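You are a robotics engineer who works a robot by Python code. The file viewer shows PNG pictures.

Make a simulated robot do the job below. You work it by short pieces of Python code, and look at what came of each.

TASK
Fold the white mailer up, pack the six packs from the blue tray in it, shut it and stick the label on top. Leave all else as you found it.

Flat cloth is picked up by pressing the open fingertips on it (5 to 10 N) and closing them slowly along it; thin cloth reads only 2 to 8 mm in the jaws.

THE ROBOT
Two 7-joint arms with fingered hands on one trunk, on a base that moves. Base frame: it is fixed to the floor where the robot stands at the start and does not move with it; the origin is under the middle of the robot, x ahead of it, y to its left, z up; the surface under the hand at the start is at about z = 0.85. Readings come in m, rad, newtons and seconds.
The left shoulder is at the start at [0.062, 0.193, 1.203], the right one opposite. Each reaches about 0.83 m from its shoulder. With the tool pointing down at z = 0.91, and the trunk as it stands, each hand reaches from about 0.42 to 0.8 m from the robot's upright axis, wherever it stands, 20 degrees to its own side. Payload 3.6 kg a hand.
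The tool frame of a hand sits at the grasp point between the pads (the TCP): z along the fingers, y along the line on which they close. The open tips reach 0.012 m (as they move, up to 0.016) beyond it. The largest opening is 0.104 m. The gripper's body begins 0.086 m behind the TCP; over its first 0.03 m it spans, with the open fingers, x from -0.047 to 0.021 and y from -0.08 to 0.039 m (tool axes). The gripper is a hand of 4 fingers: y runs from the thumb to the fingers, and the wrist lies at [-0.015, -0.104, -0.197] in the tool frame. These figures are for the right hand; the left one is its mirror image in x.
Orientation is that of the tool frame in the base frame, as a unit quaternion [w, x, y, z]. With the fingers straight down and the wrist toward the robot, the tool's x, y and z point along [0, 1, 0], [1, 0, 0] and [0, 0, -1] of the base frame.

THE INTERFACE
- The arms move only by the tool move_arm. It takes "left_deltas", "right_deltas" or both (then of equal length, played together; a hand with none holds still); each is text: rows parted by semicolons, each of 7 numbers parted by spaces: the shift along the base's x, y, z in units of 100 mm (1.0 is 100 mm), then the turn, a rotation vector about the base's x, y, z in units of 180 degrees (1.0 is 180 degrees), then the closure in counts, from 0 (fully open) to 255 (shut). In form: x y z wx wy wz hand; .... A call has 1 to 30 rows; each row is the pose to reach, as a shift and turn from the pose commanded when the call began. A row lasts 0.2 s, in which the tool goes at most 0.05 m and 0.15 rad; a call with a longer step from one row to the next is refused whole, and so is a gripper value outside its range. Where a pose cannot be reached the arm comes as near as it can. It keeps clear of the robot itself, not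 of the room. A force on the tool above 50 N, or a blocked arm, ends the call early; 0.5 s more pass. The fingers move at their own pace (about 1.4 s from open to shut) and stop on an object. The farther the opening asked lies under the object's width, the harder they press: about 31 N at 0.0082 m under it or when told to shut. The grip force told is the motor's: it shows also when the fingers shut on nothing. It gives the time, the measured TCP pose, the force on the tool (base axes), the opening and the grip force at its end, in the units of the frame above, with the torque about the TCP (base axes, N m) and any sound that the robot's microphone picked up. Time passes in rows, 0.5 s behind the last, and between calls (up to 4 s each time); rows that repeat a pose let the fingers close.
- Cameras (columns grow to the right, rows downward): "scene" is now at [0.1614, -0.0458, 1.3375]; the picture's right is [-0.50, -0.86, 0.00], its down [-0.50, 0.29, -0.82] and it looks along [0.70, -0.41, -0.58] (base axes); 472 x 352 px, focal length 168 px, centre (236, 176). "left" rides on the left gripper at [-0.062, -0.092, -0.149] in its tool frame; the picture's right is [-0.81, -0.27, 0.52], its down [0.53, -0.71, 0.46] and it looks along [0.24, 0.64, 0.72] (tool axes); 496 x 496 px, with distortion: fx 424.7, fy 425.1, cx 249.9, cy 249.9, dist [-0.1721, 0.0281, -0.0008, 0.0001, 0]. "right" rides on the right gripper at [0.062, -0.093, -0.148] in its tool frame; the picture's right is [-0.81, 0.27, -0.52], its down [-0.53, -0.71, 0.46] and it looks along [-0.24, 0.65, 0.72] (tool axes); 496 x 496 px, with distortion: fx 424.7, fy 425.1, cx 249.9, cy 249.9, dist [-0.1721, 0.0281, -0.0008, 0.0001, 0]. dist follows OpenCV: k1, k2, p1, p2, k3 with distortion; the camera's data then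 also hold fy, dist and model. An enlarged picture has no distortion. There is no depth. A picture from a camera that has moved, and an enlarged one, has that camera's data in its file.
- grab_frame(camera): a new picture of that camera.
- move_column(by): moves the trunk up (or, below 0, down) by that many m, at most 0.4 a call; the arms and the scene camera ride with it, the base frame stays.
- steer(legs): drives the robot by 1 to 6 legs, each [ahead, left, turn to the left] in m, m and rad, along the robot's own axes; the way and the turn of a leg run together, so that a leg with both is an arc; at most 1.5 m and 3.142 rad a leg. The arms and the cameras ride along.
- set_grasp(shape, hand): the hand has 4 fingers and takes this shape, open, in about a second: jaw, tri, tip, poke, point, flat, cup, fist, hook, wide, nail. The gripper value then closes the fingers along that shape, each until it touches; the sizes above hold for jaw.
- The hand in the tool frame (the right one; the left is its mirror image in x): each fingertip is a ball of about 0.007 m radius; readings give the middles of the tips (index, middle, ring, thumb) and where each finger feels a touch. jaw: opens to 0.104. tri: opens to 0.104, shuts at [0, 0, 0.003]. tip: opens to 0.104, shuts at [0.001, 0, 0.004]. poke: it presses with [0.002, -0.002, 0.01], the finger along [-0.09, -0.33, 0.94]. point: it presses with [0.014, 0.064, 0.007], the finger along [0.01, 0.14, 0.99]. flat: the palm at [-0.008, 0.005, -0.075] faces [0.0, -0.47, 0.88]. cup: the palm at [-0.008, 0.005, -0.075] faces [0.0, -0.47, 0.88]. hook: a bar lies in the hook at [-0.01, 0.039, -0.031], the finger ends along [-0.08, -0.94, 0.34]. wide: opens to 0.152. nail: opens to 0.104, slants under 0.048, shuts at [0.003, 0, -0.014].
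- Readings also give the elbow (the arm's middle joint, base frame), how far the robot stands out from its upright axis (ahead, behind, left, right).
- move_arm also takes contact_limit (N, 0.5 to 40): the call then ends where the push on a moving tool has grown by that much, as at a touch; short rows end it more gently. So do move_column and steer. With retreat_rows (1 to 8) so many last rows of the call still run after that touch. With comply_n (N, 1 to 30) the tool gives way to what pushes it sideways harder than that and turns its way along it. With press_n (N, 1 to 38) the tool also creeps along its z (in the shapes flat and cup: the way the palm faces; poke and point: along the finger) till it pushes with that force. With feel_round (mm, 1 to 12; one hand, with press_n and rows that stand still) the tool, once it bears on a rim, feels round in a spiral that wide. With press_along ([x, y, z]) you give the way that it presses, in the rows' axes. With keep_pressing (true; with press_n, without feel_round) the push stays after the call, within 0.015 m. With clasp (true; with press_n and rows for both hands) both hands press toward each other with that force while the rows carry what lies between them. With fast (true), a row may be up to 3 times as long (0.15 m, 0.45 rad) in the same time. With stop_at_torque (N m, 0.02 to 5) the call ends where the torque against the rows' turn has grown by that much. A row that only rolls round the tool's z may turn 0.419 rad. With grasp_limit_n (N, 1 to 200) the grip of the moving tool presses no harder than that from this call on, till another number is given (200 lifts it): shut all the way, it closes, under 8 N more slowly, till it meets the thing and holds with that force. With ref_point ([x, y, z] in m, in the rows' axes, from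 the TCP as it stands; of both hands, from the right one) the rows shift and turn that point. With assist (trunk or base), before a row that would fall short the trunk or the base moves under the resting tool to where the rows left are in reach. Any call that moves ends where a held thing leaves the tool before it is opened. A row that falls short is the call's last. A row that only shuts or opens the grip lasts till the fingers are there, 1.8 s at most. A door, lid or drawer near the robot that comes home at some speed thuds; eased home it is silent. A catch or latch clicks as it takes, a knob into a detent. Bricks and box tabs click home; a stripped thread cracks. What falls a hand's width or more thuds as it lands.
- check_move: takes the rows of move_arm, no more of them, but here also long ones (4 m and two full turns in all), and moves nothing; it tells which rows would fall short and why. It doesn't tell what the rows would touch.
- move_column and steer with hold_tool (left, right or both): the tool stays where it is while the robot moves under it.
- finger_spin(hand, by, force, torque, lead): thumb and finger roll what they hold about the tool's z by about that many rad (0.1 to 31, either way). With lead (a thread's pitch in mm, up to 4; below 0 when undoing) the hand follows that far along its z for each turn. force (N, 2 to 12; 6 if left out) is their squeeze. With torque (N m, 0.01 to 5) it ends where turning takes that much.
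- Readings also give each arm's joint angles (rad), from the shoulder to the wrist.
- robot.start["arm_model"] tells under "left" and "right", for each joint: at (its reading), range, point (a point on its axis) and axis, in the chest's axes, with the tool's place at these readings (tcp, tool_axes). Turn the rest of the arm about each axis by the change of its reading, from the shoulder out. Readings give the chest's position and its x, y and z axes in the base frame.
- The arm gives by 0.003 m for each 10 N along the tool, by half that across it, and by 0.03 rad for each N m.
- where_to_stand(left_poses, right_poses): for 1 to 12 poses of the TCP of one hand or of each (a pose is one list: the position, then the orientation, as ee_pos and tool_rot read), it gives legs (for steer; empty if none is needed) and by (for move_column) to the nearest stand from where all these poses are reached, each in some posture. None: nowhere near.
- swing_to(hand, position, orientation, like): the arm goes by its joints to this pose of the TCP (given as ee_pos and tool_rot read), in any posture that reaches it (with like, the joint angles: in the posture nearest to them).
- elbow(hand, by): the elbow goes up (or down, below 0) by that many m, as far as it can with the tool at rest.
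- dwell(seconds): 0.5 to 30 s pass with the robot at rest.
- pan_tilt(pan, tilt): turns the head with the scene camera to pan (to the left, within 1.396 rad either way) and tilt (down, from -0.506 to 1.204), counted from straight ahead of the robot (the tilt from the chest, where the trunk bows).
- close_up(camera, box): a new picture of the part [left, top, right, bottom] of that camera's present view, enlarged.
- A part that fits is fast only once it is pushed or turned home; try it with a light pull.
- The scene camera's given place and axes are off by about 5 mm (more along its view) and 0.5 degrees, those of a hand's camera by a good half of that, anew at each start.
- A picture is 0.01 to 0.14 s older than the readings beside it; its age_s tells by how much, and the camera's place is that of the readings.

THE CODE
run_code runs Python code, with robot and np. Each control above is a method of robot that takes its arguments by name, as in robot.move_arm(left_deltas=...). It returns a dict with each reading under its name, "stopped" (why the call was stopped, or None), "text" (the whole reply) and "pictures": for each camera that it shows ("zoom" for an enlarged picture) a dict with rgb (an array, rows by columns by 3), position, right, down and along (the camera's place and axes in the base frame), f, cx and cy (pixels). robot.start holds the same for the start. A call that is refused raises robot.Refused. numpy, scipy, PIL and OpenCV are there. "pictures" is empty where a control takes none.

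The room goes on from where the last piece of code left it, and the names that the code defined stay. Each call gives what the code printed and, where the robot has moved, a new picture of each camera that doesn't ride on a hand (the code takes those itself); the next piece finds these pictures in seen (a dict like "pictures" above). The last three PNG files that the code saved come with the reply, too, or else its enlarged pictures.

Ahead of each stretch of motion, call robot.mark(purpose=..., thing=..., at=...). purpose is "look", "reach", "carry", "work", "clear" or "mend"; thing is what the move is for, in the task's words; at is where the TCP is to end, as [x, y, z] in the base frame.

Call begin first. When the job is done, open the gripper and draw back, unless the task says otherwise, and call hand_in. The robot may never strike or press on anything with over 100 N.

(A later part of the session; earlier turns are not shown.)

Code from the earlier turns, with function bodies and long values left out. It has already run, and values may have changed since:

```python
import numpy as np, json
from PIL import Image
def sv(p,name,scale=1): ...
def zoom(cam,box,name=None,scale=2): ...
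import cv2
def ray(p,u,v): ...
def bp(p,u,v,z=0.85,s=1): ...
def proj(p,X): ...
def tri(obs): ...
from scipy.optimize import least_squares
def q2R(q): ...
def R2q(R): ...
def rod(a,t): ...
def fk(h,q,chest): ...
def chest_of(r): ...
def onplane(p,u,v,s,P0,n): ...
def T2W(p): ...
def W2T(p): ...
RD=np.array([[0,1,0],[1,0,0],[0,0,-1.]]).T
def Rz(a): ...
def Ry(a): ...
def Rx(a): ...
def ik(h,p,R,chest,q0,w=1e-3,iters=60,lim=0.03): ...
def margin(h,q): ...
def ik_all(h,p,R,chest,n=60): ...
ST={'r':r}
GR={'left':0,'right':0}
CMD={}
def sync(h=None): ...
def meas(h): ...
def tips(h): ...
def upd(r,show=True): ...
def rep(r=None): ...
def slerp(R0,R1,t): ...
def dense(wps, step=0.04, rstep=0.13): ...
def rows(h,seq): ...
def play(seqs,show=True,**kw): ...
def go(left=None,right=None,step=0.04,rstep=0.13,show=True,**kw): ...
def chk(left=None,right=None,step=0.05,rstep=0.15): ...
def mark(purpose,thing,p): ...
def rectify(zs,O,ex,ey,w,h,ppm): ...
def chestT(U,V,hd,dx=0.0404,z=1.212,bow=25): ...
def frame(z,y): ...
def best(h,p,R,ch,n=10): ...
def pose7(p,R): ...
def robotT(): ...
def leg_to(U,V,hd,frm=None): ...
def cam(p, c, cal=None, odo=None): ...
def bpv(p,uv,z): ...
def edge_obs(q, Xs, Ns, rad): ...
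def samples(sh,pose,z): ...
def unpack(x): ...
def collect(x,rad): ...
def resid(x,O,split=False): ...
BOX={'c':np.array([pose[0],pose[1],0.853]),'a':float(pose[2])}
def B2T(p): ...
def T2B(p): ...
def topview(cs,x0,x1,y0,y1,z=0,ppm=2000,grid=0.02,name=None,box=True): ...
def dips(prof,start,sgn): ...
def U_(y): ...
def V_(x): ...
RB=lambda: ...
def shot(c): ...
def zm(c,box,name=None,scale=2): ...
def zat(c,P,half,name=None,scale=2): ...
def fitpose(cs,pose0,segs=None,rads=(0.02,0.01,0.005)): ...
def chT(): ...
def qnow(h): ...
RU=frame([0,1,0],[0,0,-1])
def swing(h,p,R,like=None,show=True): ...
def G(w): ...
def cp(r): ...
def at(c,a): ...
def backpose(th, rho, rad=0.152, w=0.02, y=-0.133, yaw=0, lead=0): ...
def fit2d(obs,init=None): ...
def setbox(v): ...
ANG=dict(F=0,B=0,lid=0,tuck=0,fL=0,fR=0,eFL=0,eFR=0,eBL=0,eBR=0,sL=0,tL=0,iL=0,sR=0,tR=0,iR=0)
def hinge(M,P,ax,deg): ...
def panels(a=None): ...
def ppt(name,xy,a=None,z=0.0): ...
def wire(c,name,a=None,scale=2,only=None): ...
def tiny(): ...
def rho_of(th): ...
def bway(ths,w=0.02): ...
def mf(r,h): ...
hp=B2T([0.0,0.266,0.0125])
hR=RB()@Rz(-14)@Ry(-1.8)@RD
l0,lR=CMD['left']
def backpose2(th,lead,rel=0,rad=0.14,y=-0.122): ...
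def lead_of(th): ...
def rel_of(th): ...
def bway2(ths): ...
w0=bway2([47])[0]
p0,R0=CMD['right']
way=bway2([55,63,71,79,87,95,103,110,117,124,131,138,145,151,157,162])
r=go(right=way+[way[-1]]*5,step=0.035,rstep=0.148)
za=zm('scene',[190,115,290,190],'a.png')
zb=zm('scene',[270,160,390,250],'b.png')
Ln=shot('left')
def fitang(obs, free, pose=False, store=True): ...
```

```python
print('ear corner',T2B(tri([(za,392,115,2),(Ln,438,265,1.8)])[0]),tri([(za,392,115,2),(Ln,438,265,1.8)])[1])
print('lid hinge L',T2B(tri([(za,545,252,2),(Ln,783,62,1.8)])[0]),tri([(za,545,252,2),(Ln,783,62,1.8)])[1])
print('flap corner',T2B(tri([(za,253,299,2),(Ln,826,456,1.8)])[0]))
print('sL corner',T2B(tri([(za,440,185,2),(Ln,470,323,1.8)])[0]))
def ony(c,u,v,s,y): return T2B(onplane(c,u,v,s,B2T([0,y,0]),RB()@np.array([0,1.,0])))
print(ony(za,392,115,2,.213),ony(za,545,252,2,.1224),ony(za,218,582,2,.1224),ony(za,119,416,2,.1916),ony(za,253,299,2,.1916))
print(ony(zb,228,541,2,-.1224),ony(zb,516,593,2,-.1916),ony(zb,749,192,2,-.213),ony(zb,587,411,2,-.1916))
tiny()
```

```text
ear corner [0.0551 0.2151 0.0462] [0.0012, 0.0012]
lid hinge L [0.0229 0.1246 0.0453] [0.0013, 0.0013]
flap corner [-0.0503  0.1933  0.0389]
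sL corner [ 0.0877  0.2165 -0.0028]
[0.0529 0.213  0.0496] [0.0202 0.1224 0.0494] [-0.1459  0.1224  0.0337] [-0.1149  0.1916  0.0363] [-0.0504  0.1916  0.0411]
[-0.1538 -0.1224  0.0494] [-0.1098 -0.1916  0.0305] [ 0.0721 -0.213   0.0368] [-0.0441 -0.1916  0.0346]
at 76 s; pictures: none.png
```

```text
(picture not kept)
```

```python
way=bway2([156,149,142,135,128,120,112,104,96,88,80,72])
mark('clear','white mailer',way[-1][0])
r=go(right=way+[way[-1]]*3,step=0.035,rstep=0.148); print(mf(r,'right'))
ANG.update(B=80,lid=10,fR=0,sR=0)
za=zm('scene',[170,20,400,230],'a.png')
Ln=shot('left'); sv(Ln,'c.png',1.5)
```

```text
>> left_mean force: [-4.0, -0.51, 17.47]
  >> left_still pressing with: 18
  >> left_touch: [-, [0.009, 0.0617, 0.0113], -, [-0.0031, -0.0636, 0.0081]]
  >> right_mean force: [0.16, -0.21, 0.12]
  >> right joints allow a turn about the tool's z of: [2.094, -2.094]
  >> stops so far: 1
t 82.1 stopped None
L p [0.3362 0.3728 0.8624] F [-3.8 -2.  17.5] w 0.095 g 0.0 q [ 1.89  0.52 -1.38  1.06  1.61 -0.91 -0.39] elb [-0.05  0.41  1.07]
R p [ 0.3821 -0.0491  1.0085] F [ 1.1 -0.5  1.2] w 0.0938 g 0.0 q [ 0.49  1.08  0.07  1.77  2.4  -0.65  0.63] elb [ 0.09 -0.42  0.98]
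[ 0.2344 -0.1215  0.12  ]
at 84 s; pictures: scene, a.png, c.png
```

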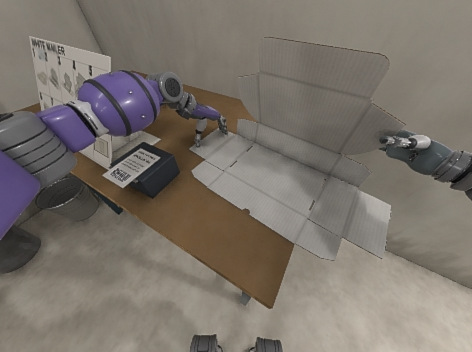

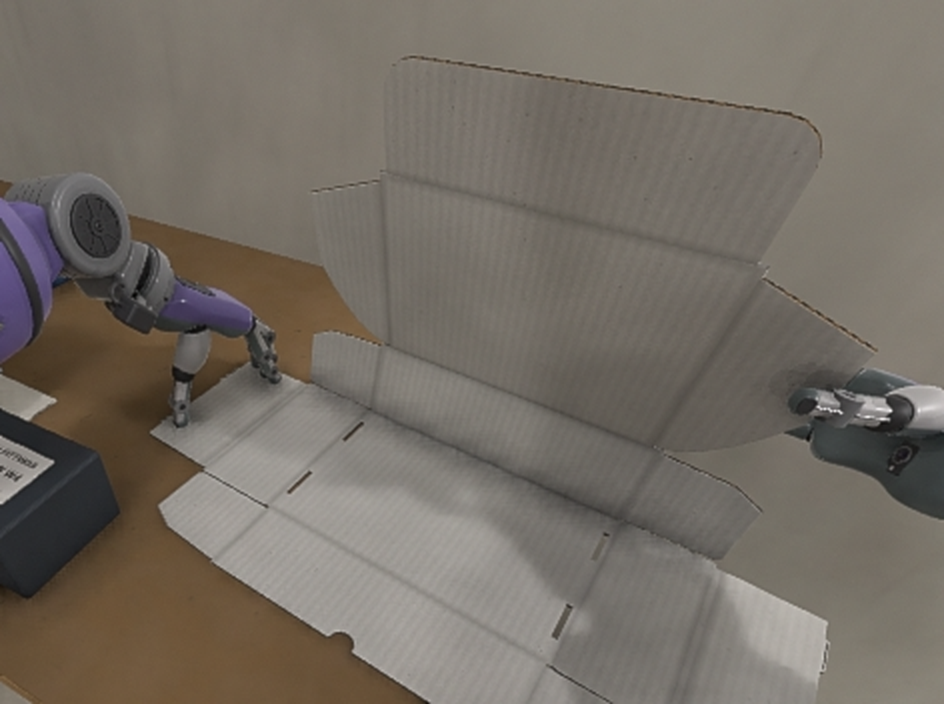

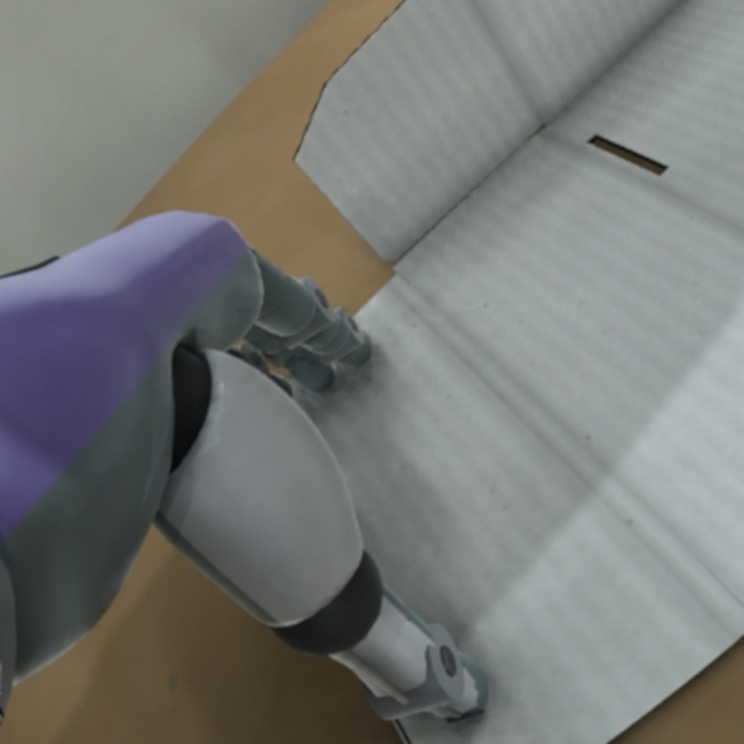

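```python
obs=[(za,388,346,2,'lid',(.1652,.1224)),(za,655,446,2,'lid',(.1652,-.1224)),(za,381,171,2,'lid',(.335,.1224)),(za,768,266,2,'lid',(.335,-.1224)),(za,311,193,2,'fL',(.305,.1916)),(za,875,353,2,'fR',(.305,-.1916)),
(za,313,340,2,'eBL',(.1475,.213)),(za,762,513,2,'eBR',(.1475,-.213)),(Ln,296,160,1.5,'eBL',(.1475,.213)),(za,159,505,2,'eFL',(-.1475,.213)),(za,151,432,2,'iL',(-.0815,.2952)),(za,827,622,2,'iR',(.0815,-.2952)),
(za,559,640,2,'base',(-.064,-.129)),(za,609,535,2,'base',(.064,-.129)),(za,287,491,2,'base',(-.064,.129)),(Ln,588,142,1.5,'base',(.064,.129)),(Ln,662,175,1.5,'base',(.028,.129))]
fitang(obs,['B','lid','fR','fL','eBL','eBR','sR'],pose=True)
wire(za,'a.png')
```

```text
{'B': 82.2, 'lid': 23.4, 'fR': 3.6, 'fL': 0.9, 'eBL': 1.8, 'eBR': 1.3, 'sR': -1.6} [305.2 110.8  -5.8] res px [1.4 4.7 1.6 1.6 1.4 0.1 5.3 0.5 3.1 2.2 3.7 1.2 2.7 0.7 2.3 4.8 4.9]
at 84 s; pictures: a.png
```

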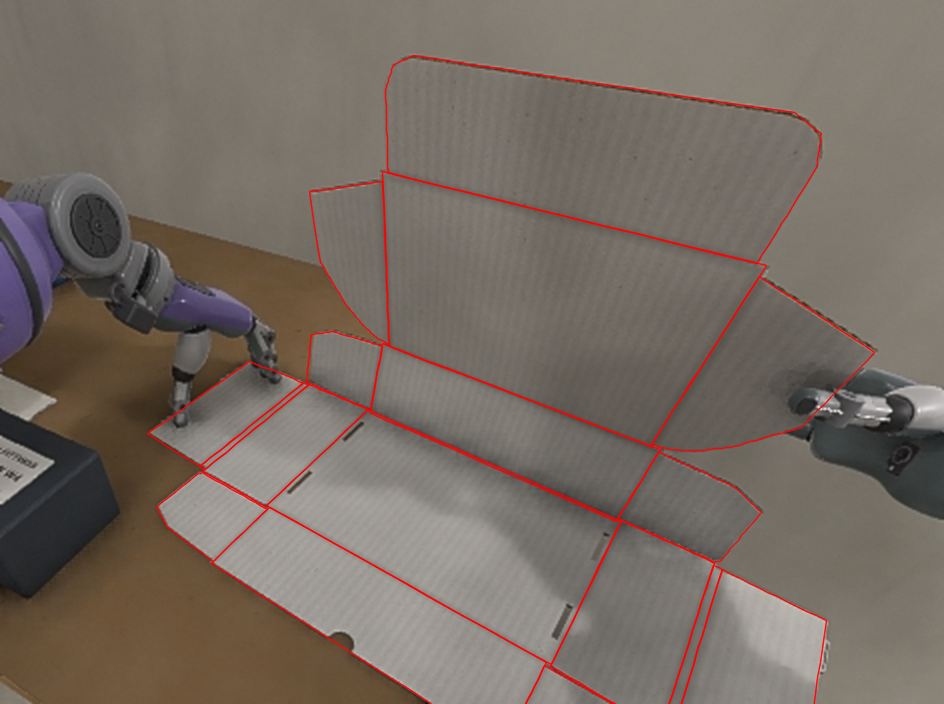

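```python
def lidgrip(Bw,ld,s=0.078,y=-0.129,yaw=-3):
    a={'B':Bw,'lid':ld}; p=ppt('lid',(.1652+s,y),a,-0.0015); return p,RB()@Ry(-(Bw+ld))@Rz(yaw)@RU
ch=chT(); q=qnow('right')
for Bw,ld in ((82,23),(86,0),(88,-35)):
    p,R=lidgrip(Bw,ld); q,e=ik('right',p,R,ch,q); print(T2B(p).round(3),q.round(2),round(e,4))
p0,R0=CMD['right']; p1,R1=lidgrip(82.2,23.4)
mid=p0*0.4+p1*0.6+RB()@np.array([-0.006,-0.008,0])
mark('reach','white mailer',p1)
r=go(right=[(mid,slerp(R0,R1,0.5),20),(p1,R1,90),(p1,R1,255)],step=0.012,grasp_limit_n=200)
way=[(*lidgrip(Bw,ld),255) for Bw,ld in ((84,16),(86,8),(87,0),(88,-8),(88,-16),(88,-24),(88,-31),(88,-36))]
mark('work','white mailer',way[-1][0])
r=go(right=way+[way[-1]]*2,rstep=0.149)
ANG.update(B=88,lid=-36)
za=zm('scene',[170,20,400,230]); wire(za,'a.png')
```

```text
[ 0.077 -0.129  0.152] [ 0.34  0.75  0.15  2.05  2.02 -0.14  0.19] 0.0
[ 0.098 -0.129  0.155] [ 0.36  1.27 -0.12  2.09  2.25  0.21  0.58] 0.0
[ 0.136 -0.129  0.139] [ 2.6   1.45 -2.42  1.97  2.83  0.08  0.82] 0.0
  >> left_still pressing with: 18
  >> left_touch: [-, [0.0094, 0.0629, 0.0123], -, [-0.0042, -0.064, 0.0081]]
  >> right_touch: [[0.0074, -0.0025, 0.0039], [-0.0112, -0.0017, 0.0035], [-0.0271, -0.0019, 0.0009], [0.0013, -0.0045, 0.0029]]
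  >> right joints allow a turn about the tool's z of: [0.698, -3.142]
  >> stops so far: 1
t 89.9 stopped None
L p [0.3358 0.3735 0.8625] F [-4.6 -1.6 18.5] w 0.094 g 0.0 q [ 1.88  0.52 -1.38  1.06  1.6  -0.9  -0.4 ] elb [-0.05  0.41  1.07]
R p [ 0.3678 -0.0251  1.004 ] F [1.  2.6 0.5] w 0.0 g 30.9 q [ 0.34  0.71  0.17  2.05  2.02 -0.18  0.16] elb [ 0.02 -0.37  0.9 ]
  >> left_mean force: [-3.15, -0.15, 18.69]
  >> left_still pressing with: 18
  >> left_touch: [-, [0.0099, 0.0611, 0.0124], -, [-0.0035, -0.0633, 0.0083]]
  >> right_mean force: [2.58, -0.96, 0.52]
  >> right_touch: [[0.0064, -0.0024, 0.0026], [-0.0102, -0.0012, 0.0027], [-0.0279, 0.0008, 0.001], [0.0005, -0.0058, 0.0033]]
  >> right joints allow a turn about the tool's z of: [2.269, -0.698]
  >> stops so far: 1
t 93.2 stopped None
L p [0.3359 0.3734 0.8626] F [-4.1 -0.9 19.6] w 0.094 g 0.0 q [ 1.88  0.52 -1.38  1.06  1.6  -0.9  -0.4 ] elb [-0.05  0.41  1.07]
R p [ 0.43   -0.0326  0.9926] F [ 2.7 -0.2  0.2] w 0.0 g 30.8 q [ 0.64  0.74  0.22  1.96  1.18 -0.92  1.83] elb [ 0.09 -0.34  0.91]
at 94 s; pictures: scene, a.png
```

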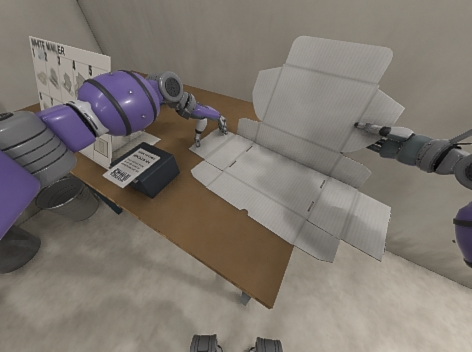

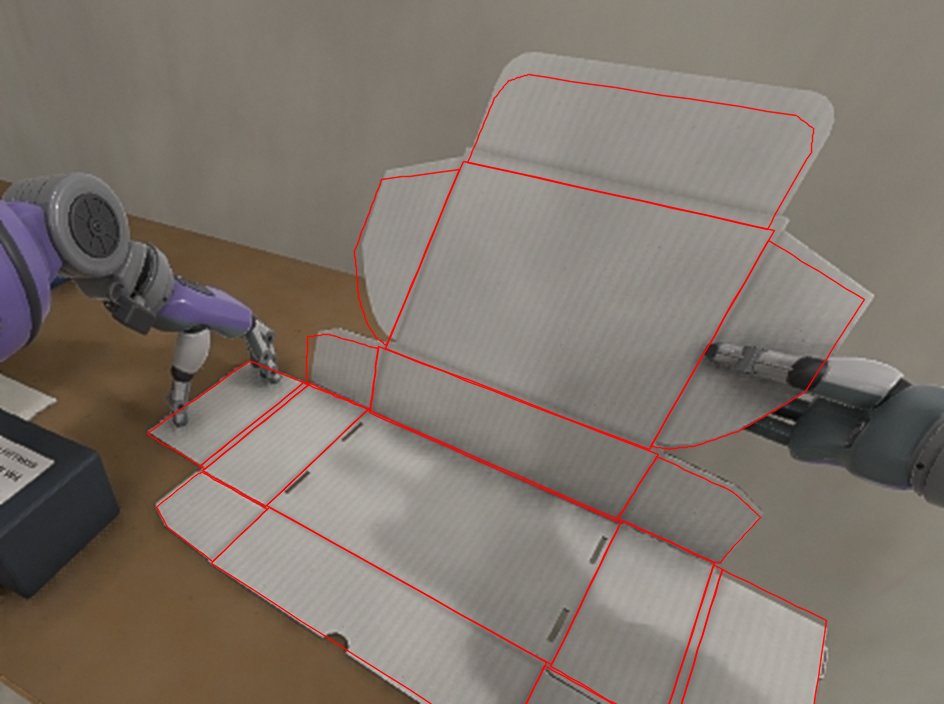

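```python
p,R=lidgrip(88,-42); R=RB()@Ry(-(88-54))@Rz(-3)@RU
p2,R2=lidgrip(86,-10)
mark('work','white mailer',p)
r=go(right=[(p,R,255)]*2,rstep=0.12,show=False); print(r['stopped'],mf(r,'right'),r['right_wrist_torque'])
ANG.update(B=84,lid=-35)
wire(zm('scene',[170,20,400,230]),'a.png')
pm,Rm=lidgrip(84,-22)
mark('clear','white mailer',p2)
r=go(right=[(pm,Rm,200),(p2,R2,120),(p2,R2,90)],rstep=0.14)
ANG.update(B=76,lid=-10)
za=zm('scene',[170,20,400,230]); wire(za,'b.png')
```

```text
None [ 3.4688 -0.6144 -0.7   ] [-0.16, -0.34, -0.05]
  >> left_still pressing with: 18
  >> left_touch: [-, [0.0085, 0.0611, 0.0109], -, [-0.0037, -0.0626, 0.008]]
  >> right joints allow a turn about the tool's z of: [2.793, -0.349]
  >> stops so far: 1
t 99.0 stopped None
L p [0.3366 0.3733 0.8617] F [-1.3 -0.3 18.8] w 0.0937 g 0.0 q [ 1.89  0.52 -1.38  1.06  1.6  -0.91 -0.4 ] elb [-0.05  0.41  1.07]
R p [ 0.4023 -0.0304  1.0064] F [-0.2 -0.7  0.4] w 0.0674 g 0.0 q [ 0.49  0.67  0.26  2.07  1.13 -0.64  1.49] elb [ 0.05 -0.35  0.89]
at 100 s; pictures: scene, a.png, b.png
```

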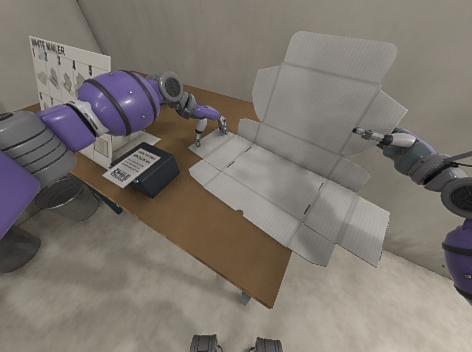

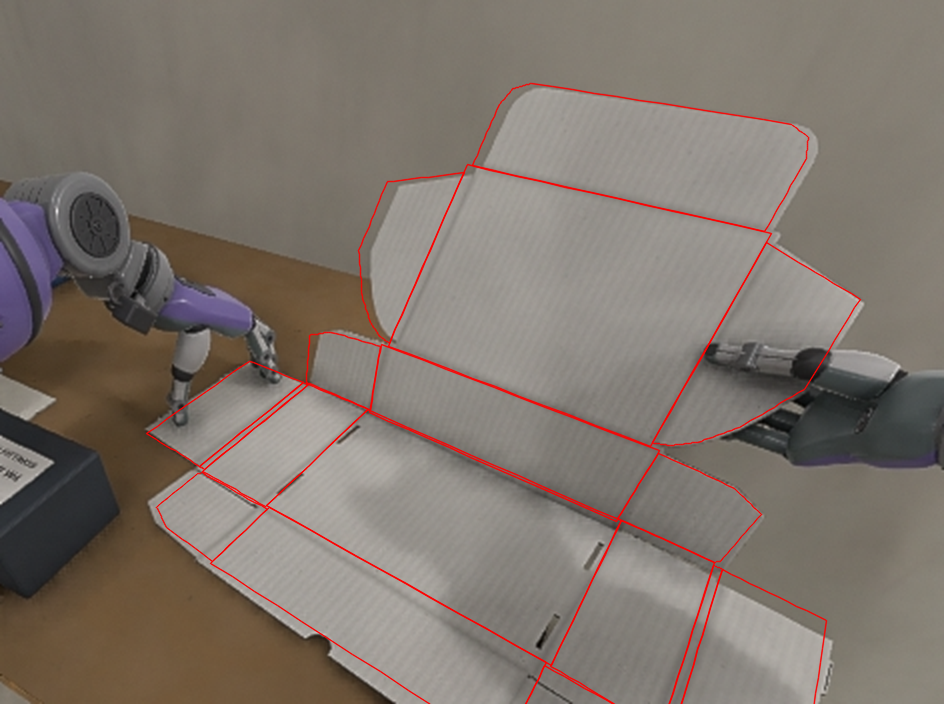

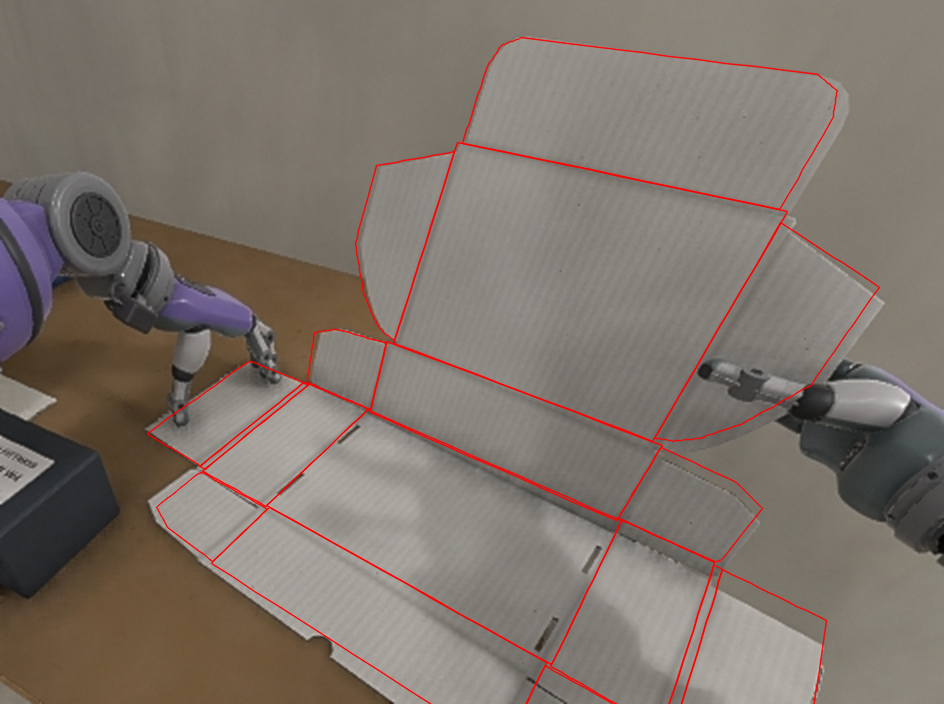

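```python
za=zm('scene',[170,20,400,230]); 
zb=zm('scene',[280,170,400,275],'b.png')
obs=[(za,395,341,2,'lid',(.1652,.1224)),(za,656,449,2,'lid',(.1652,-.1224)),(za,457,142,2,'lid',(.335,.1224)),(za,796,218,2,'lid',(.335,-.1224)),(za,375,164,2,'fL',(.305,.1916)),(za,886,301,2,'fR',(.305,-.1916)),
(za,317,333,2,'eBL',(.1475,.213)),(za,761,523,2,'eBR',(.1475,-.213)),(za,149,501,2,'eFL',(-.1475,.213)),(za,146,429,2,'iL',(-.0815,.2952)),(za,823,643,2,'iR',(.0815,-.2952)),
(za,542,651,2,'base',(-.064,-.129)),(za,602,548,2,'base',(.064,-.129)),(za,276,492,2,'base',(-.064,.129))]
fitang(obs,['B','lid','fR','fL','sR'],pose=True)
wire(zm('scene',[180,110,400,280]),'a.png')
```

```text
{'B': 72.2, 'lid': -1.2, 'fR': -3.5, 'fL': 3.6, 'sR': -2.0} [295.8 114.7  -8.6] res px [4.2 4.7 0.3 1.4 1.  0.6 1.6 0.2 1.  0.1 0.7 1.1 2.2 2.6]
at 104 s; pictures: b.png, a.png
```

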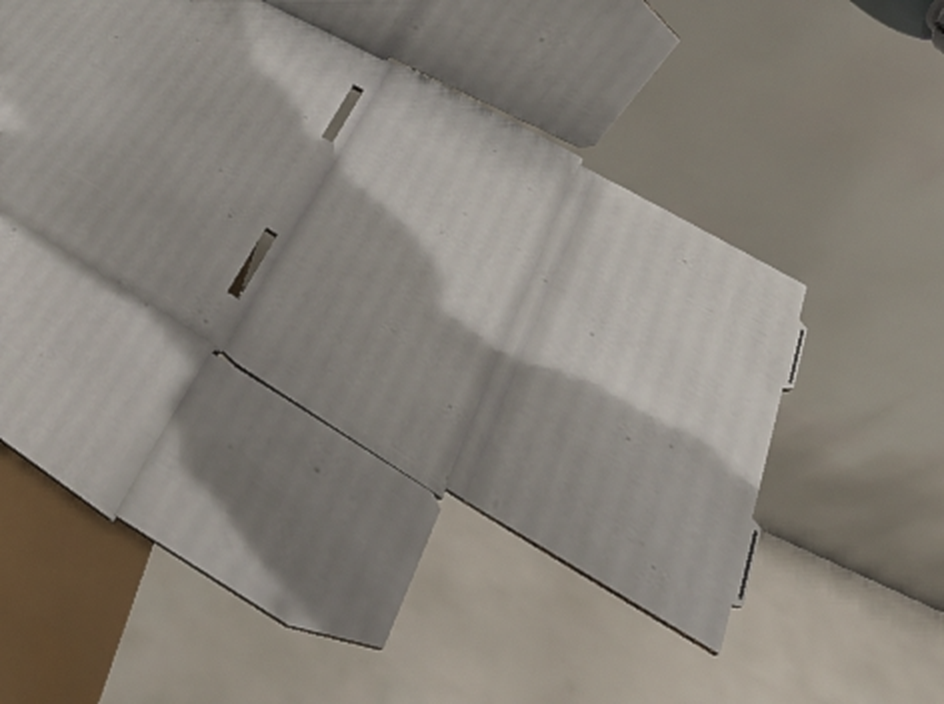

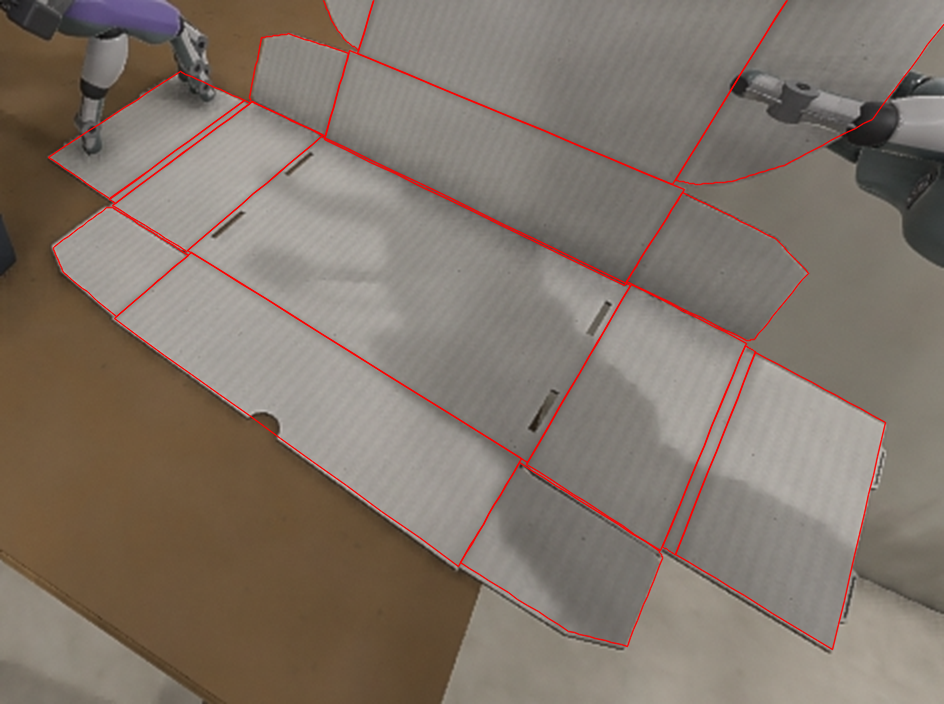

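```python
def handview(h,cams,x,name,yr=(-0.2,0.12),zr=(-0.27,0.03),ppm=3000):
    p,R=meas(h); O=p+R@[x,yr[0],zr[0]]
    im=rectify(cams,O,R[:,1],R[:,2],yr[1]-yr[0],zr[1]-zr[0],ppm).copy()
    for gy in np.arange(np.ceil(yr[0]/0.02),yr[1]/0.02)*0.02:
        for gz in np.arange(np.ceil(zr[0]/0.02),zr[1]/0.02)*0.02:
            cv2.circle(im,(int((gy-yr[0])*ppm),int((gz-zr[0])*ppm)),2,(255,255,0),-1)
        cv2.putText(im,'%d'%round(gy*1000),(int((gy-yr[0])*ppm)-12,12),0,0.4,(255,255,0),1)
    for gz in np.arange(np.ceil(zr[0]/0.02),zr[1]/0.02)*0.02: cv2.putText(im,'%d'%round(gz*1000),(2,int((gz-zr[0])*ppm)+4),0,0.4,(255,255,0),1)
    for t in ST['r'][h+'_fingertips']: cv2.circle(im,(int((t[1]-yr[0])*ppm),int((t[2]-zr[0])*ppm)),int(0.007*ppm),(255,0,0),1)
    Image.fromarray(im).save(name); print('view dir in tool',((p-cams[0]['position'])@R/np.linalg.norm(p-cams[0]['position'])).round(2))
S=shot('scene')
handview('left',[S,zm('scene',[145,65,245,160])],-0.006,'a.png')
handview('right',[S,zm('scene',[340,100,472,220])],0.006,'b.png')
```

```text
view dir in tool [0.7  0.39 0.6 ]
view dir in tool [-0.21  0.98 -0.07]
at 108 s; pictures: a.png, b.png
```

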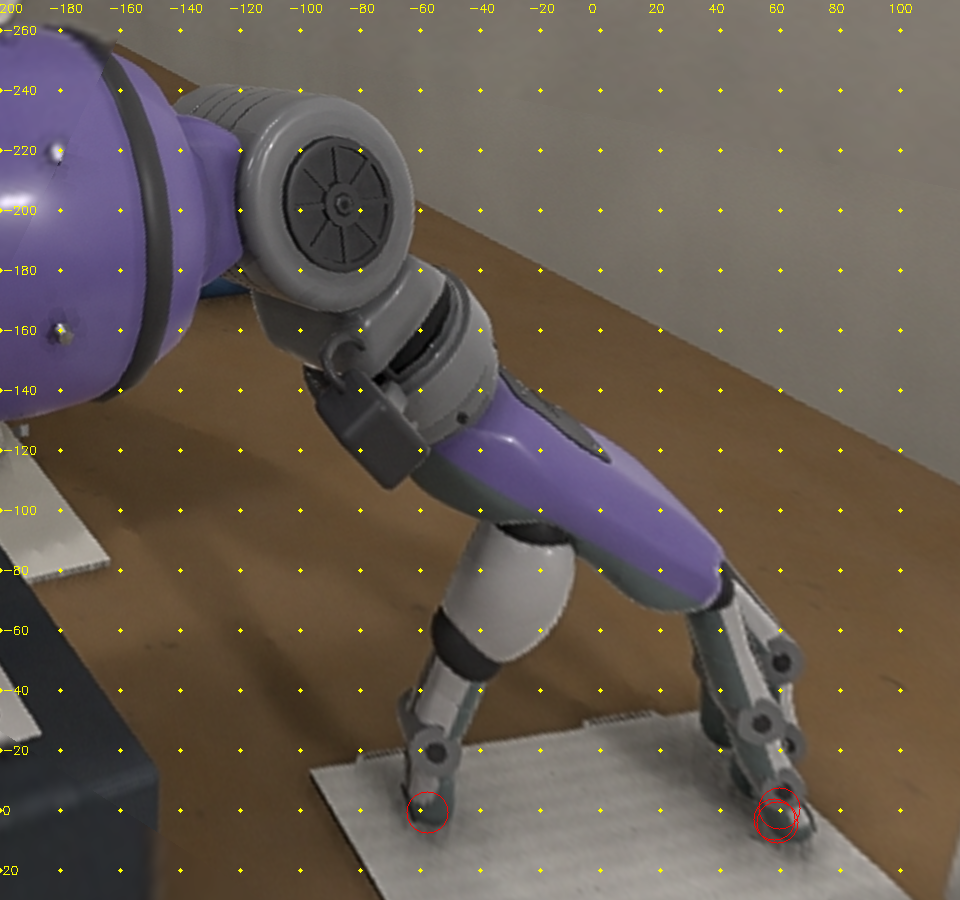

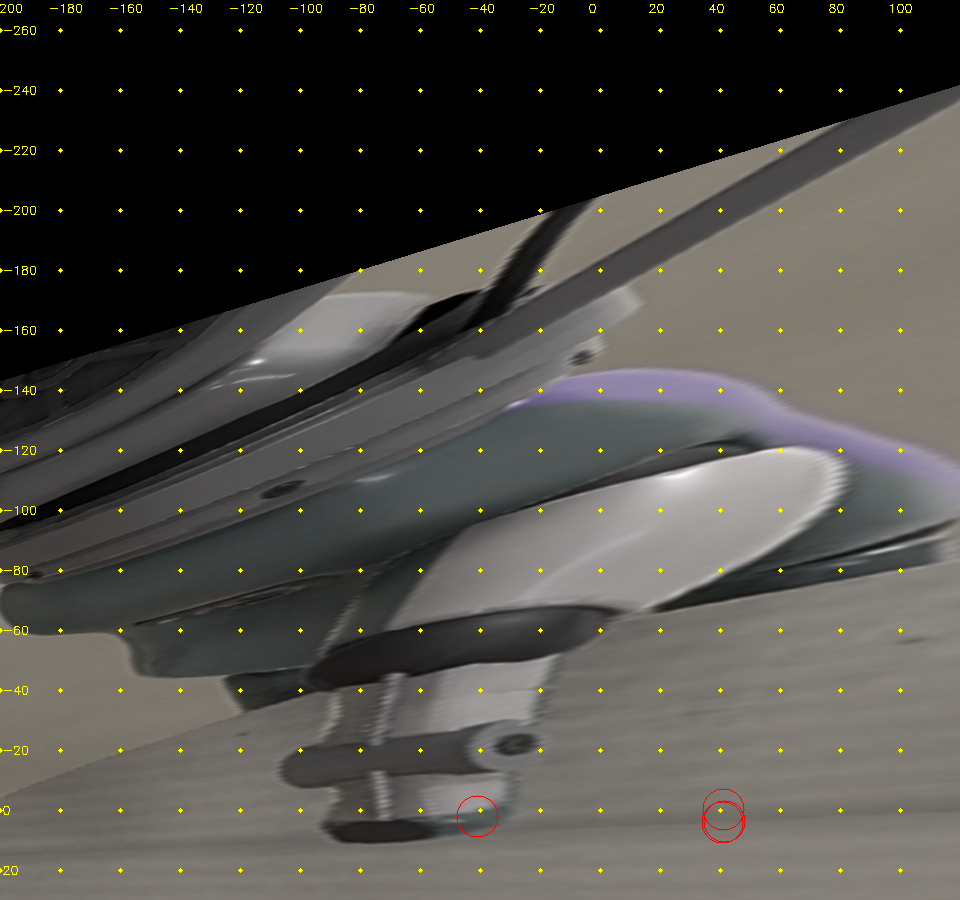

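```python
def caps(a,b,r0,r1,n,name): return [(np.array(a)*(1-t)+np.array(b)*t,r0*(1-t)+r1*t,name) for t in np.linspace(0,1,n)]
def handsph(h,g=0,tipsT=None,shape='jaw'):
    u=g/255.; ty=0.059-0.052*u; S=[]
    T=np.array([[0.006,ty,0.004],[-0.011,ty,0.004],[-0.028,ty+0.001,0],[0,-ty-0.001,0.003]]) if tipsT is None else np.array(tipsT)*([1,1,1] if h=='right' else [-1,1,1])
    MC=np.array([[0.008,0.033,-0.068],[-0.011,0.034,-0.074],[-0.03,0.03,-0.068]])
    for i,(n,L1,L2) in enumerate((('index',0.044,0.034),('middle',0.044,0.046),('ring',0.044,0.034))):
        d=T[i]-MC[i]; D=np.linalg.norm(d); e=d/D; a=min(L1,(L1*L1-L2*L2+D*D)/(2*D)); hh=np.sqrt(max(0,L1*L1-a*a)); nn=np.array([0,e[2],-e[1]]); P=MC[i]+e*a+nn*hh
        S+=caps(MC[i],P,0.009,0.0085,5,n+'P')+caps(P,T[i],0.0085,0.007,6,n)[1:-1]+[(T[i],0.007,n+'Tip')]
    CM=np.array([0,-0.024,-0.095]); M=CM+(T[3]-CM)*0.45+[0,-0.005,0]
    S+=caps(CM,M,0.018,0.012,5,'thenar')+caps(M,T[3],0.011,0.007,8,'thumb')[1:-1]+[(T[3],0.007,'thumbTip')]
    for x_ in (0.008,-0.011,-0.031): S+=caps([x_,0.026,-0.079],[x_*0.7-0.005,-0.05,-0.125],0.013,0.02,7,'palm')
    S+=[(np.array([-0.015,-0.064,-0.145]),0.032,'flange'),(np.array([-0.015,-0.104,-0.197]),0.055,'wrist'),(np.array([0.066,-0.1,-0.157]),0.024,'camera')]+caps([0.0,-0.08,-0.16],[0.06,-0.105,-0.165],0.012,0.012,4,'camera')
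    C=np.array([s[0] for s in S]); C[:,0]*=(1 if h=='right' else -1)
    return C,np.array([s[1] for s in S]),[s[2] for s in S]
def polydist(P,poly):
    # P: n x 3 in panel coords (z=0 is the inner face, -0.003 the outer)
    poly=np.array(poly); d2=np.full(len(P),1e9); ins=np.zeros(len(P),bool)
    for i in range(len(poly)):
        a,b=poly[i],poly[(i+1)%len(poly)]; e=b-a; t=np.clip((P[:,:2]-a)@e/(e@e),0,1); d2=np.minimum(d2,((P[:,:2]-a-t[:,None]*e)**2).sum(1))
        if a[1]!=b[1]: ins^=((a[1]>P[:,1])!=(b[1]>P[:,1]))&(P[:,0]<a[0]+(P[:,1]-a[1])*e[0]/e[1])
    dz=np.maximum(np.abs(P[:,2]+0.0015)-0.0015,0); return np.sqrt(np.where(ins,0,d2)+dz*dz)
def boxd(P,lo,hi): return np.linalg.norm(np.maximum(np.maximum(np.array(lo)-P,P-np.array(hi)),0),axis=1)
def cardd(P):
    e=np.array([0.151,0,0.262]); Ln=np.linalg.norm(e); e=e/Ln; Q=P-[0.057,0,0.852]; s=Q@e; n=Q@[e[2],0,-e[0]]
    return boxd(np.stack([s,P[:,1],n],1),[0,0.538,-0.001],[Ln,0.968,0.004])
def envd(P): return {'table':boxd(P,[0,0,0.82],[0.677,1.25,0.85]),'disp':boxd(P,[0.04,0.362,0.85],[0.158,0.48,0.926]),'label':boxd(P,[0.015,0.38,0.921],[0.13,0.463,0.927]),'card':cardd(P),'wall':0.835-P[:,0]}
def spheres(h,p,R,g=0,q=None,tipsT=None,ch=None):
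    C,rr,nm=handsph(h,g,tipsT); C=p+C@R.T
    if q is not None:
        P=fk(h,q,ch or chT())[2]; w=P[5]; e=(P[4]-w)/np.linalg.norm(P[4]-w)
        X=caps(w+e*0.085,w+e*0.13,0.062,0.058,3,'forearm')+caps(P[4],P[3],0.045,0.055,4,'elbow')+caps(P[3],P[1],0.055,0.06,6,'upper')
        C=np.vstack([C,[s[0] for s in X]]); rr=np.r_[rr,[s[1] for s in X]]; nm=nm+[s[2] for s in X]
    return C,rr,nm
def clear(h,p,R,g=0,a=None,q=None,thr=0.008,other=None,tipsT=None,ch=None,box=True):
    C,rr,nm=spheres(h,p,R,g,q,tipsT,ch); out={}
    D=envd(C)
    if box:
        Cb=T2B(C)
        for k,(M,poly) in panels(a).items(): D[k]=polydist((Cb-M[:3,3])@M[:3,:3],poly)
    if other is not None: D['other']=(np.linalg.norm(C[:,None]-other[0][None],axis=2)-other[1][None]).min(1)
    for k,d in D.items():
        d=d-rr
        for i in np.where(d<(thr if k not in('card','wall','disp','other','label') else 0.03))[0]:
            key=k+':'+nm[i]; out[key]=min(out.get(key,1e3),round(float(d[i]*1000)))
    return out
def cur(h): return spheres(h,*meas(h),q=qnow(h),tipsT=ST['r'][h+'_fingertips'])
def review(h,way,angs=None,thr=0.006,q0=None,ch=None,oth=True,tipsT=None,box=True):
    q=qnow(h) if q0 is None else q0; ch=ch or chT(); o=cur('left' if h=='right' else 'right') if oth is True else (oth or None)
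    for i,(p,R,g) in enumerate(way):
        q,e=ik(h,p,R,ch,q); print(i,T2B(p).round(3),'m%.2f'%margin(h,q).min(),'' if e<1e-3 else 'IKERR %.3f'%e,clear(h,p,R,g,angs[i] if angs else None,q,thr,o,tipsT,ch,box))
    return q
IDX={'right':np.array([0.006,0.0584,0.003]),'left':np.array([-0.006,0.0584,0.003])}
def earpt(name,ang,hgt,rad,off=0.0085,a=None):
    t=1 if name[1]=='B' else -1; s=1 if name[2]=='L' else -1
    return ppt(name,(t*(0.0867+hgt),s*(0.13+rad)),{**(a or {}),name:ang},-0.003-off)
Re=RB()@Rz(20)@Ry(10)@RD
p0,R0=CMD['right']
def tipat(P,R,t): return P-R@t
angs=[0,15,30,45,60,75,90,105,120,132,142]
way=[(p0+RB()@[0.005,-0.09,0],R0,60),(tipat(B2T([0.15,-0.25,0.10]),slerp(R0,Re,0.5),IDX['right']),slerp(R0,Re,0.5),0),(tipat(B2T([0.135,-0.225,0.04]),Re,IDX['right']),Re,0),(tipat(B2T([0.13,-0.197,0.024]),Re,IDX['right']),Re,0)]
AA=[{}]*4
for an in angs:
    way.append((tipat(earpt('eBR',an,0.026,0.066),Re,IDX['right']),Re,0)); AA.append({'eBR':an})
review('right',way,AA); tiny()
```

```text
0 [ 0.132 -0.216  0.152] m0.49  {}
1 [ 0.094 -0.267  0.106] m0.44  {}
2 [ 0.083 -0.25   0.053] m0.36  {}
3 [ 0.078 -0.222  0.037] m0.36  {}
4 [ 0.053 -0.221  0.033] m0.27  {'eBR:indexP': -8, 'eBR:index': -6, 'eBR:indexTip': 2, 'eBR:middle': 5}
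5 [ 0.036 -0.221  0.039] m0.21  {'eBR:indexP': -8, 'eBR:index': -6, 'eBR:indexTip': 2}
6 [ 0.02  -0.217  0.044] m0.15  {'eBR:indexP': -8, 'eBR:index': -6, 'eBR:indexTip': 2}
7 [ 0.005 -0.209  0.048] m0.11  {'eBR:indexP': -7, 'eBR:index': -5, 'eBR:indexTip': 2}
8 [-0.007 -0.197  0.052] m0.09  {'eBR:indexP': -6, 'eBR:index': -4, 'eBR:indexTip': 2}
9 [-0.015 -0.182  0.055] m0.08  {'eBR:indexP': -4, 'eBR:index': -3, 'eBR:indexTip': 2}
10 [-0.02  -0.165  0.056] m0.10  {'eBR:indexP': -1, 'eBR:index': -1, 'eBR:indexTip': 1}
11 [-0.02  -0.148  0.057] m0.13  {'eBR:indexP': 1, 'eBR:index': 1, 'eBR:indexTip': 1}
12 [-0.016 -0.131  0.055] m0.18  {'eBR:indexP': 3, 'eBR:index': 1, 'eBR:indexTip': 1}
13 [-0.01  -0.118  0.053] m0.23  {'eBR:indexP': 5, 'eBR:index': 2, 'eBR:indexTip': 1, 'eBR:middleP': 6}
14 [-0.003 -0.109  0.051] m0.27  {'eBR:indexP': 6, 'eBR:index': 2, 'eBR:indexTip': 1, 'eBR:middleP': 4, 'eBR:middle': 4}
at 108 s; pictures: none.png
```

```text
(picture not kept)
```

```python
Re=RB()@Rz(12)@Ry(22)@RD
way=[(p0+RB()@[0.005,-0.09,0],R0,60),(tipat(B2T([0.15,-0.25,0.10]),slerp(R0,Re,0.5),IDX['right']),slerp(R0,Re,0.5),0),(tipat(B2T([0.135,-0.228,0.04]),Re,IDX['right']),Re,0),(tipat(B2T([0.128,-0.197,0.024]),Re,IDX['right']),Re,0)]
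AA=[{}]*4
for an in angs:
    way.append((tipat(earpt('eBR',an,0.026,0.066),Re,IDX['right']),Re,0)); AA.append({'eBR':an})
review('right',way,AA,thr=0.012)
s=dense({'right':way},0.1,0.4); print(robot.check_move(right_deltas=rows('right',s['right']))['text']); tiny()
```

```text
0 [ 0.132 -0.216  0.152] m0.49  {}
1 [ 0.095 -0.265  0.114] m0.50  {}
2 [ 0.084 -0.245  0.065] m0.54  {}
3 [ 0.077 -0.214  0.049] m0.54  {'fR:palm': 6}
4 [ 0.054 -0.213  0.045] m0.45  {'eBR:indexP': -7, 'eBR:index': -1, 'eBR:indexTip': 2, 'eBR:middleP': 12, 'eBR:middle': 7, 'eBR:middleTip': 5}
5 [ 0.037 -0.213  0.05 ] m0.39  {'eBR:indexP': -7, 'eBR:index': -1, 'eBR:indexTip': 2, 'eBR:middle': 11, 'eBR:middleTip': 10}
6 [ 0.021 -0.209  0.055] m0.33  {'eBR:indexP': -7, 'eBR:index': -2, 'eBR:indexTip': 2}
7 [ 0.006 -0.201  0.06 ] m0.29  {'eBR:indexP': -6, 'eBR:index': -2, 'eBR:indexTip': 2}
8 [-0.006 -0.189  0.064] m0.27  {'eBR:indexP': -5, 'eBR:index': -2, 'eBR:indexTip': 2}
9 [-0.014 -0.174  0.067] m0.27  {'eBR:indexP': -4, 'eBR:index': -2, 'eBR:indexTip': 2}
10 [-0.019 -0.157  0.068] m0.28  {'eBR:indexP': -3, 'eBR:index': -2, 'eBR:indexTip': 1}
11 [-0.019 -0.139  0.068] m0.30  {'eBR:indexP': -2, 'eBR:index': -1, 'eBR:indexTip': 1, 'eBR:middleP': 9, 'eBR:middle': 10}
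12 [-0.015 -0.123  0.067] m0.25  {'eBR:indexP': -1, 'eBR:index': -1, 'eBR:indexTip': 1, 'eBR:middleP': 5, 'eBR:middle': 6}
13 [-0.009 -0.11   0.065] m0.21  {'eBR:indexP': -1, 'eBR:index': 0, 'eBR:indexTip': 1, 'eBR:middleP': 1, 'eBR:middle': 3, 'eBR:middleTip': 11}
14 [-0.002 -0.101  0.063] m0.18  {'eBR:indexP': 0, 'eBR:index': 0, 'eBR:indexTip': 1, 'eBR:middleP': -2, 'eBR:middle': 0, 'eBR:middleTip': 9}
every row is in reach
right fingertips at the last pose, as now bent (base frame): [[0.604, -0.635, 0.897], [0.6, -0.651, 0.897], [0.597, -0.668, 0.9], [0.529, -0.621, 0.929]]
at 111 s; pictures: scene, none.png
```

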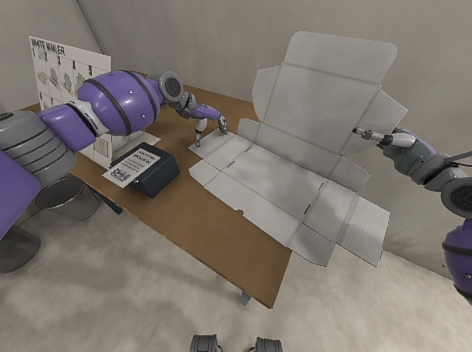

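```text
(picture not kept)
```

```python
mark('reach','white mailer',way[3][0])
r=go(right=way[:4],step=0.04,rstep=0.145,show=False); print(r['stopped'],r.get('right_touch'))
mark('work','white mailer',way[-1][0])
r=go(right=way[4:]+[way[-1]]*2,step=0.03); print(mf(r,'right'))
ANG['eBR']=142
za=zm('scene',[250,120,370,210]); wire(za,'a.png')
```

```text
None None
  >> left_mean force: [-0.68, 0.05, 18.02]
  >> left_still pressing with: 18
  >> left_touch: [-, [0.0092, 0.0623, 0.0114], -, [-0.0043, -0.0628, 0.0083]]
  >> right_mean force: [-0.52, -0.21, 0.31]
  >> right_touch: [[0.0084, 0.0647, 0.0069], -, -, -]
  >> right joints allow a turn about the tool's z of: [1.047, -2.967]
  >> stops so far: 1
t 118.4 stopped None
L p [0.3368 0.3737 0.8618] F [-1.4 -0.7 19.2] w 0.094 g 0.0 q [ 1.88  0.52 -1.38  1.05  1.6  -0.91 -0.39] elb [-0.05  0.41  1.07]
R p [0.2788 0.0154 0.9141] F [-0.9 -0.2 -0.3] w 0.0977 g 0.0 q [-0.38  2.39  0.77  2.05  1.57 -1.08  1.6 ] elb [ 0.22 -0.26  1.26]
[-0.3659 -0.4249  0.31  ]
at 119 s; pictures: scene, a.png
```

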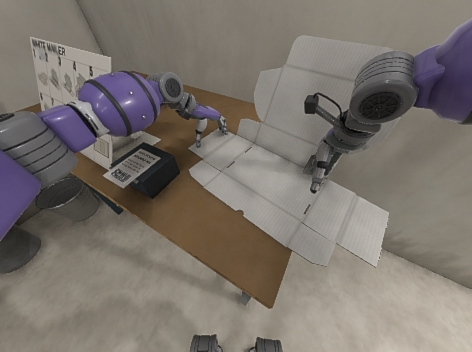

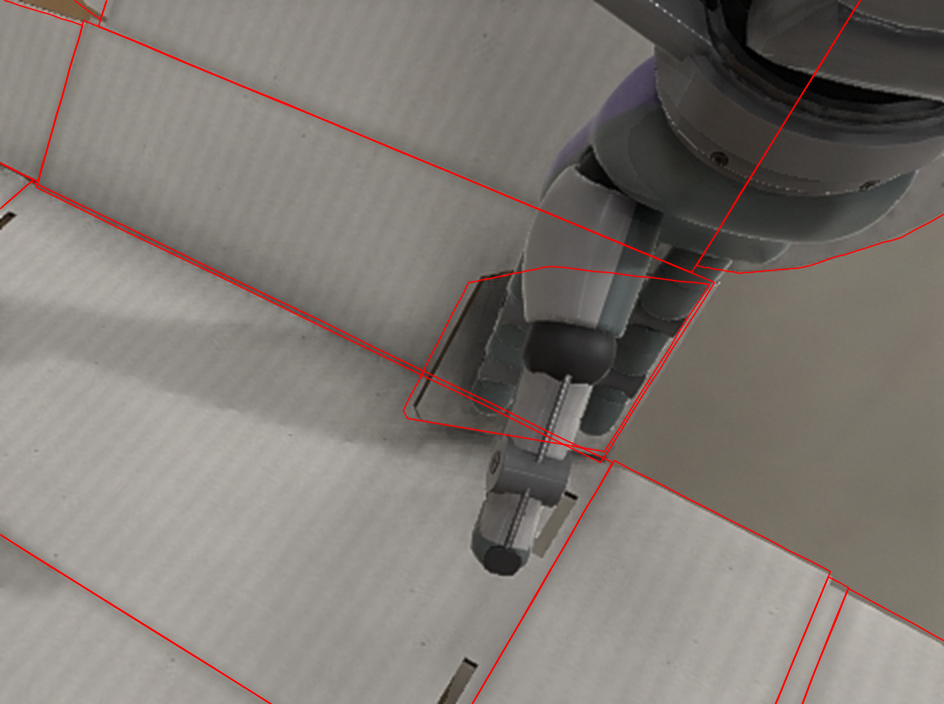

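```python
p0,R0=CMD['right']; l0,lR=CMD['left']
pr=B2T([-0.045,-0.10,0.125]); pl=l0+[-0.03,0.0,0.06]
mark('clear','white mailer',pr)
r=go(right=[(p0+RB()@[-0.022,-0.025,0.025],R0,0),(pr,RB()@Rz(20)@Ry(8)@RD,0)],left=[(l0+[0,0,0.025],lR,60),(pl,lR,200)],step=0.03,show=False); print(r['stopped'])
lg=leg_to(-0.33,0.02,8); print(lg)
mark('reach','white mailer',[0.13,-0.05,0.98])
r=upd(robot.steer(legs=[lg])); sync(); print(robotT(),r['stands out'])
za=zm('scene',[130,50,350,250],'a.png')
```

```text
None
[-0.0895, 0.0981, -0.3388]
  >> stops so far: 1
t 124.0 stopped None
L p [0.299  0.2463 0.9113] F [ 0.3 -0.1 -0.6] w 0.0223 g 0.0 q [ 1.95  0.65 -1.36  1.27  1.57 -1.   -0.25] elb [-0.04  0.42  1.09]
R p [ 0.115  -0.0634  0.9794] F [ 0.4  0.1 -0.4] w 0.0953 g 0.1 q [-0.18  2.39  0.86  2.35  1.43 -1.2   1.78] elb [-0.02 -0.33  1.3 ]
[-0.332   0.0206  8.3868] [0.718, 0.27, 0.43, 0.465]
at 125 s; pictures: scene, a.png
```

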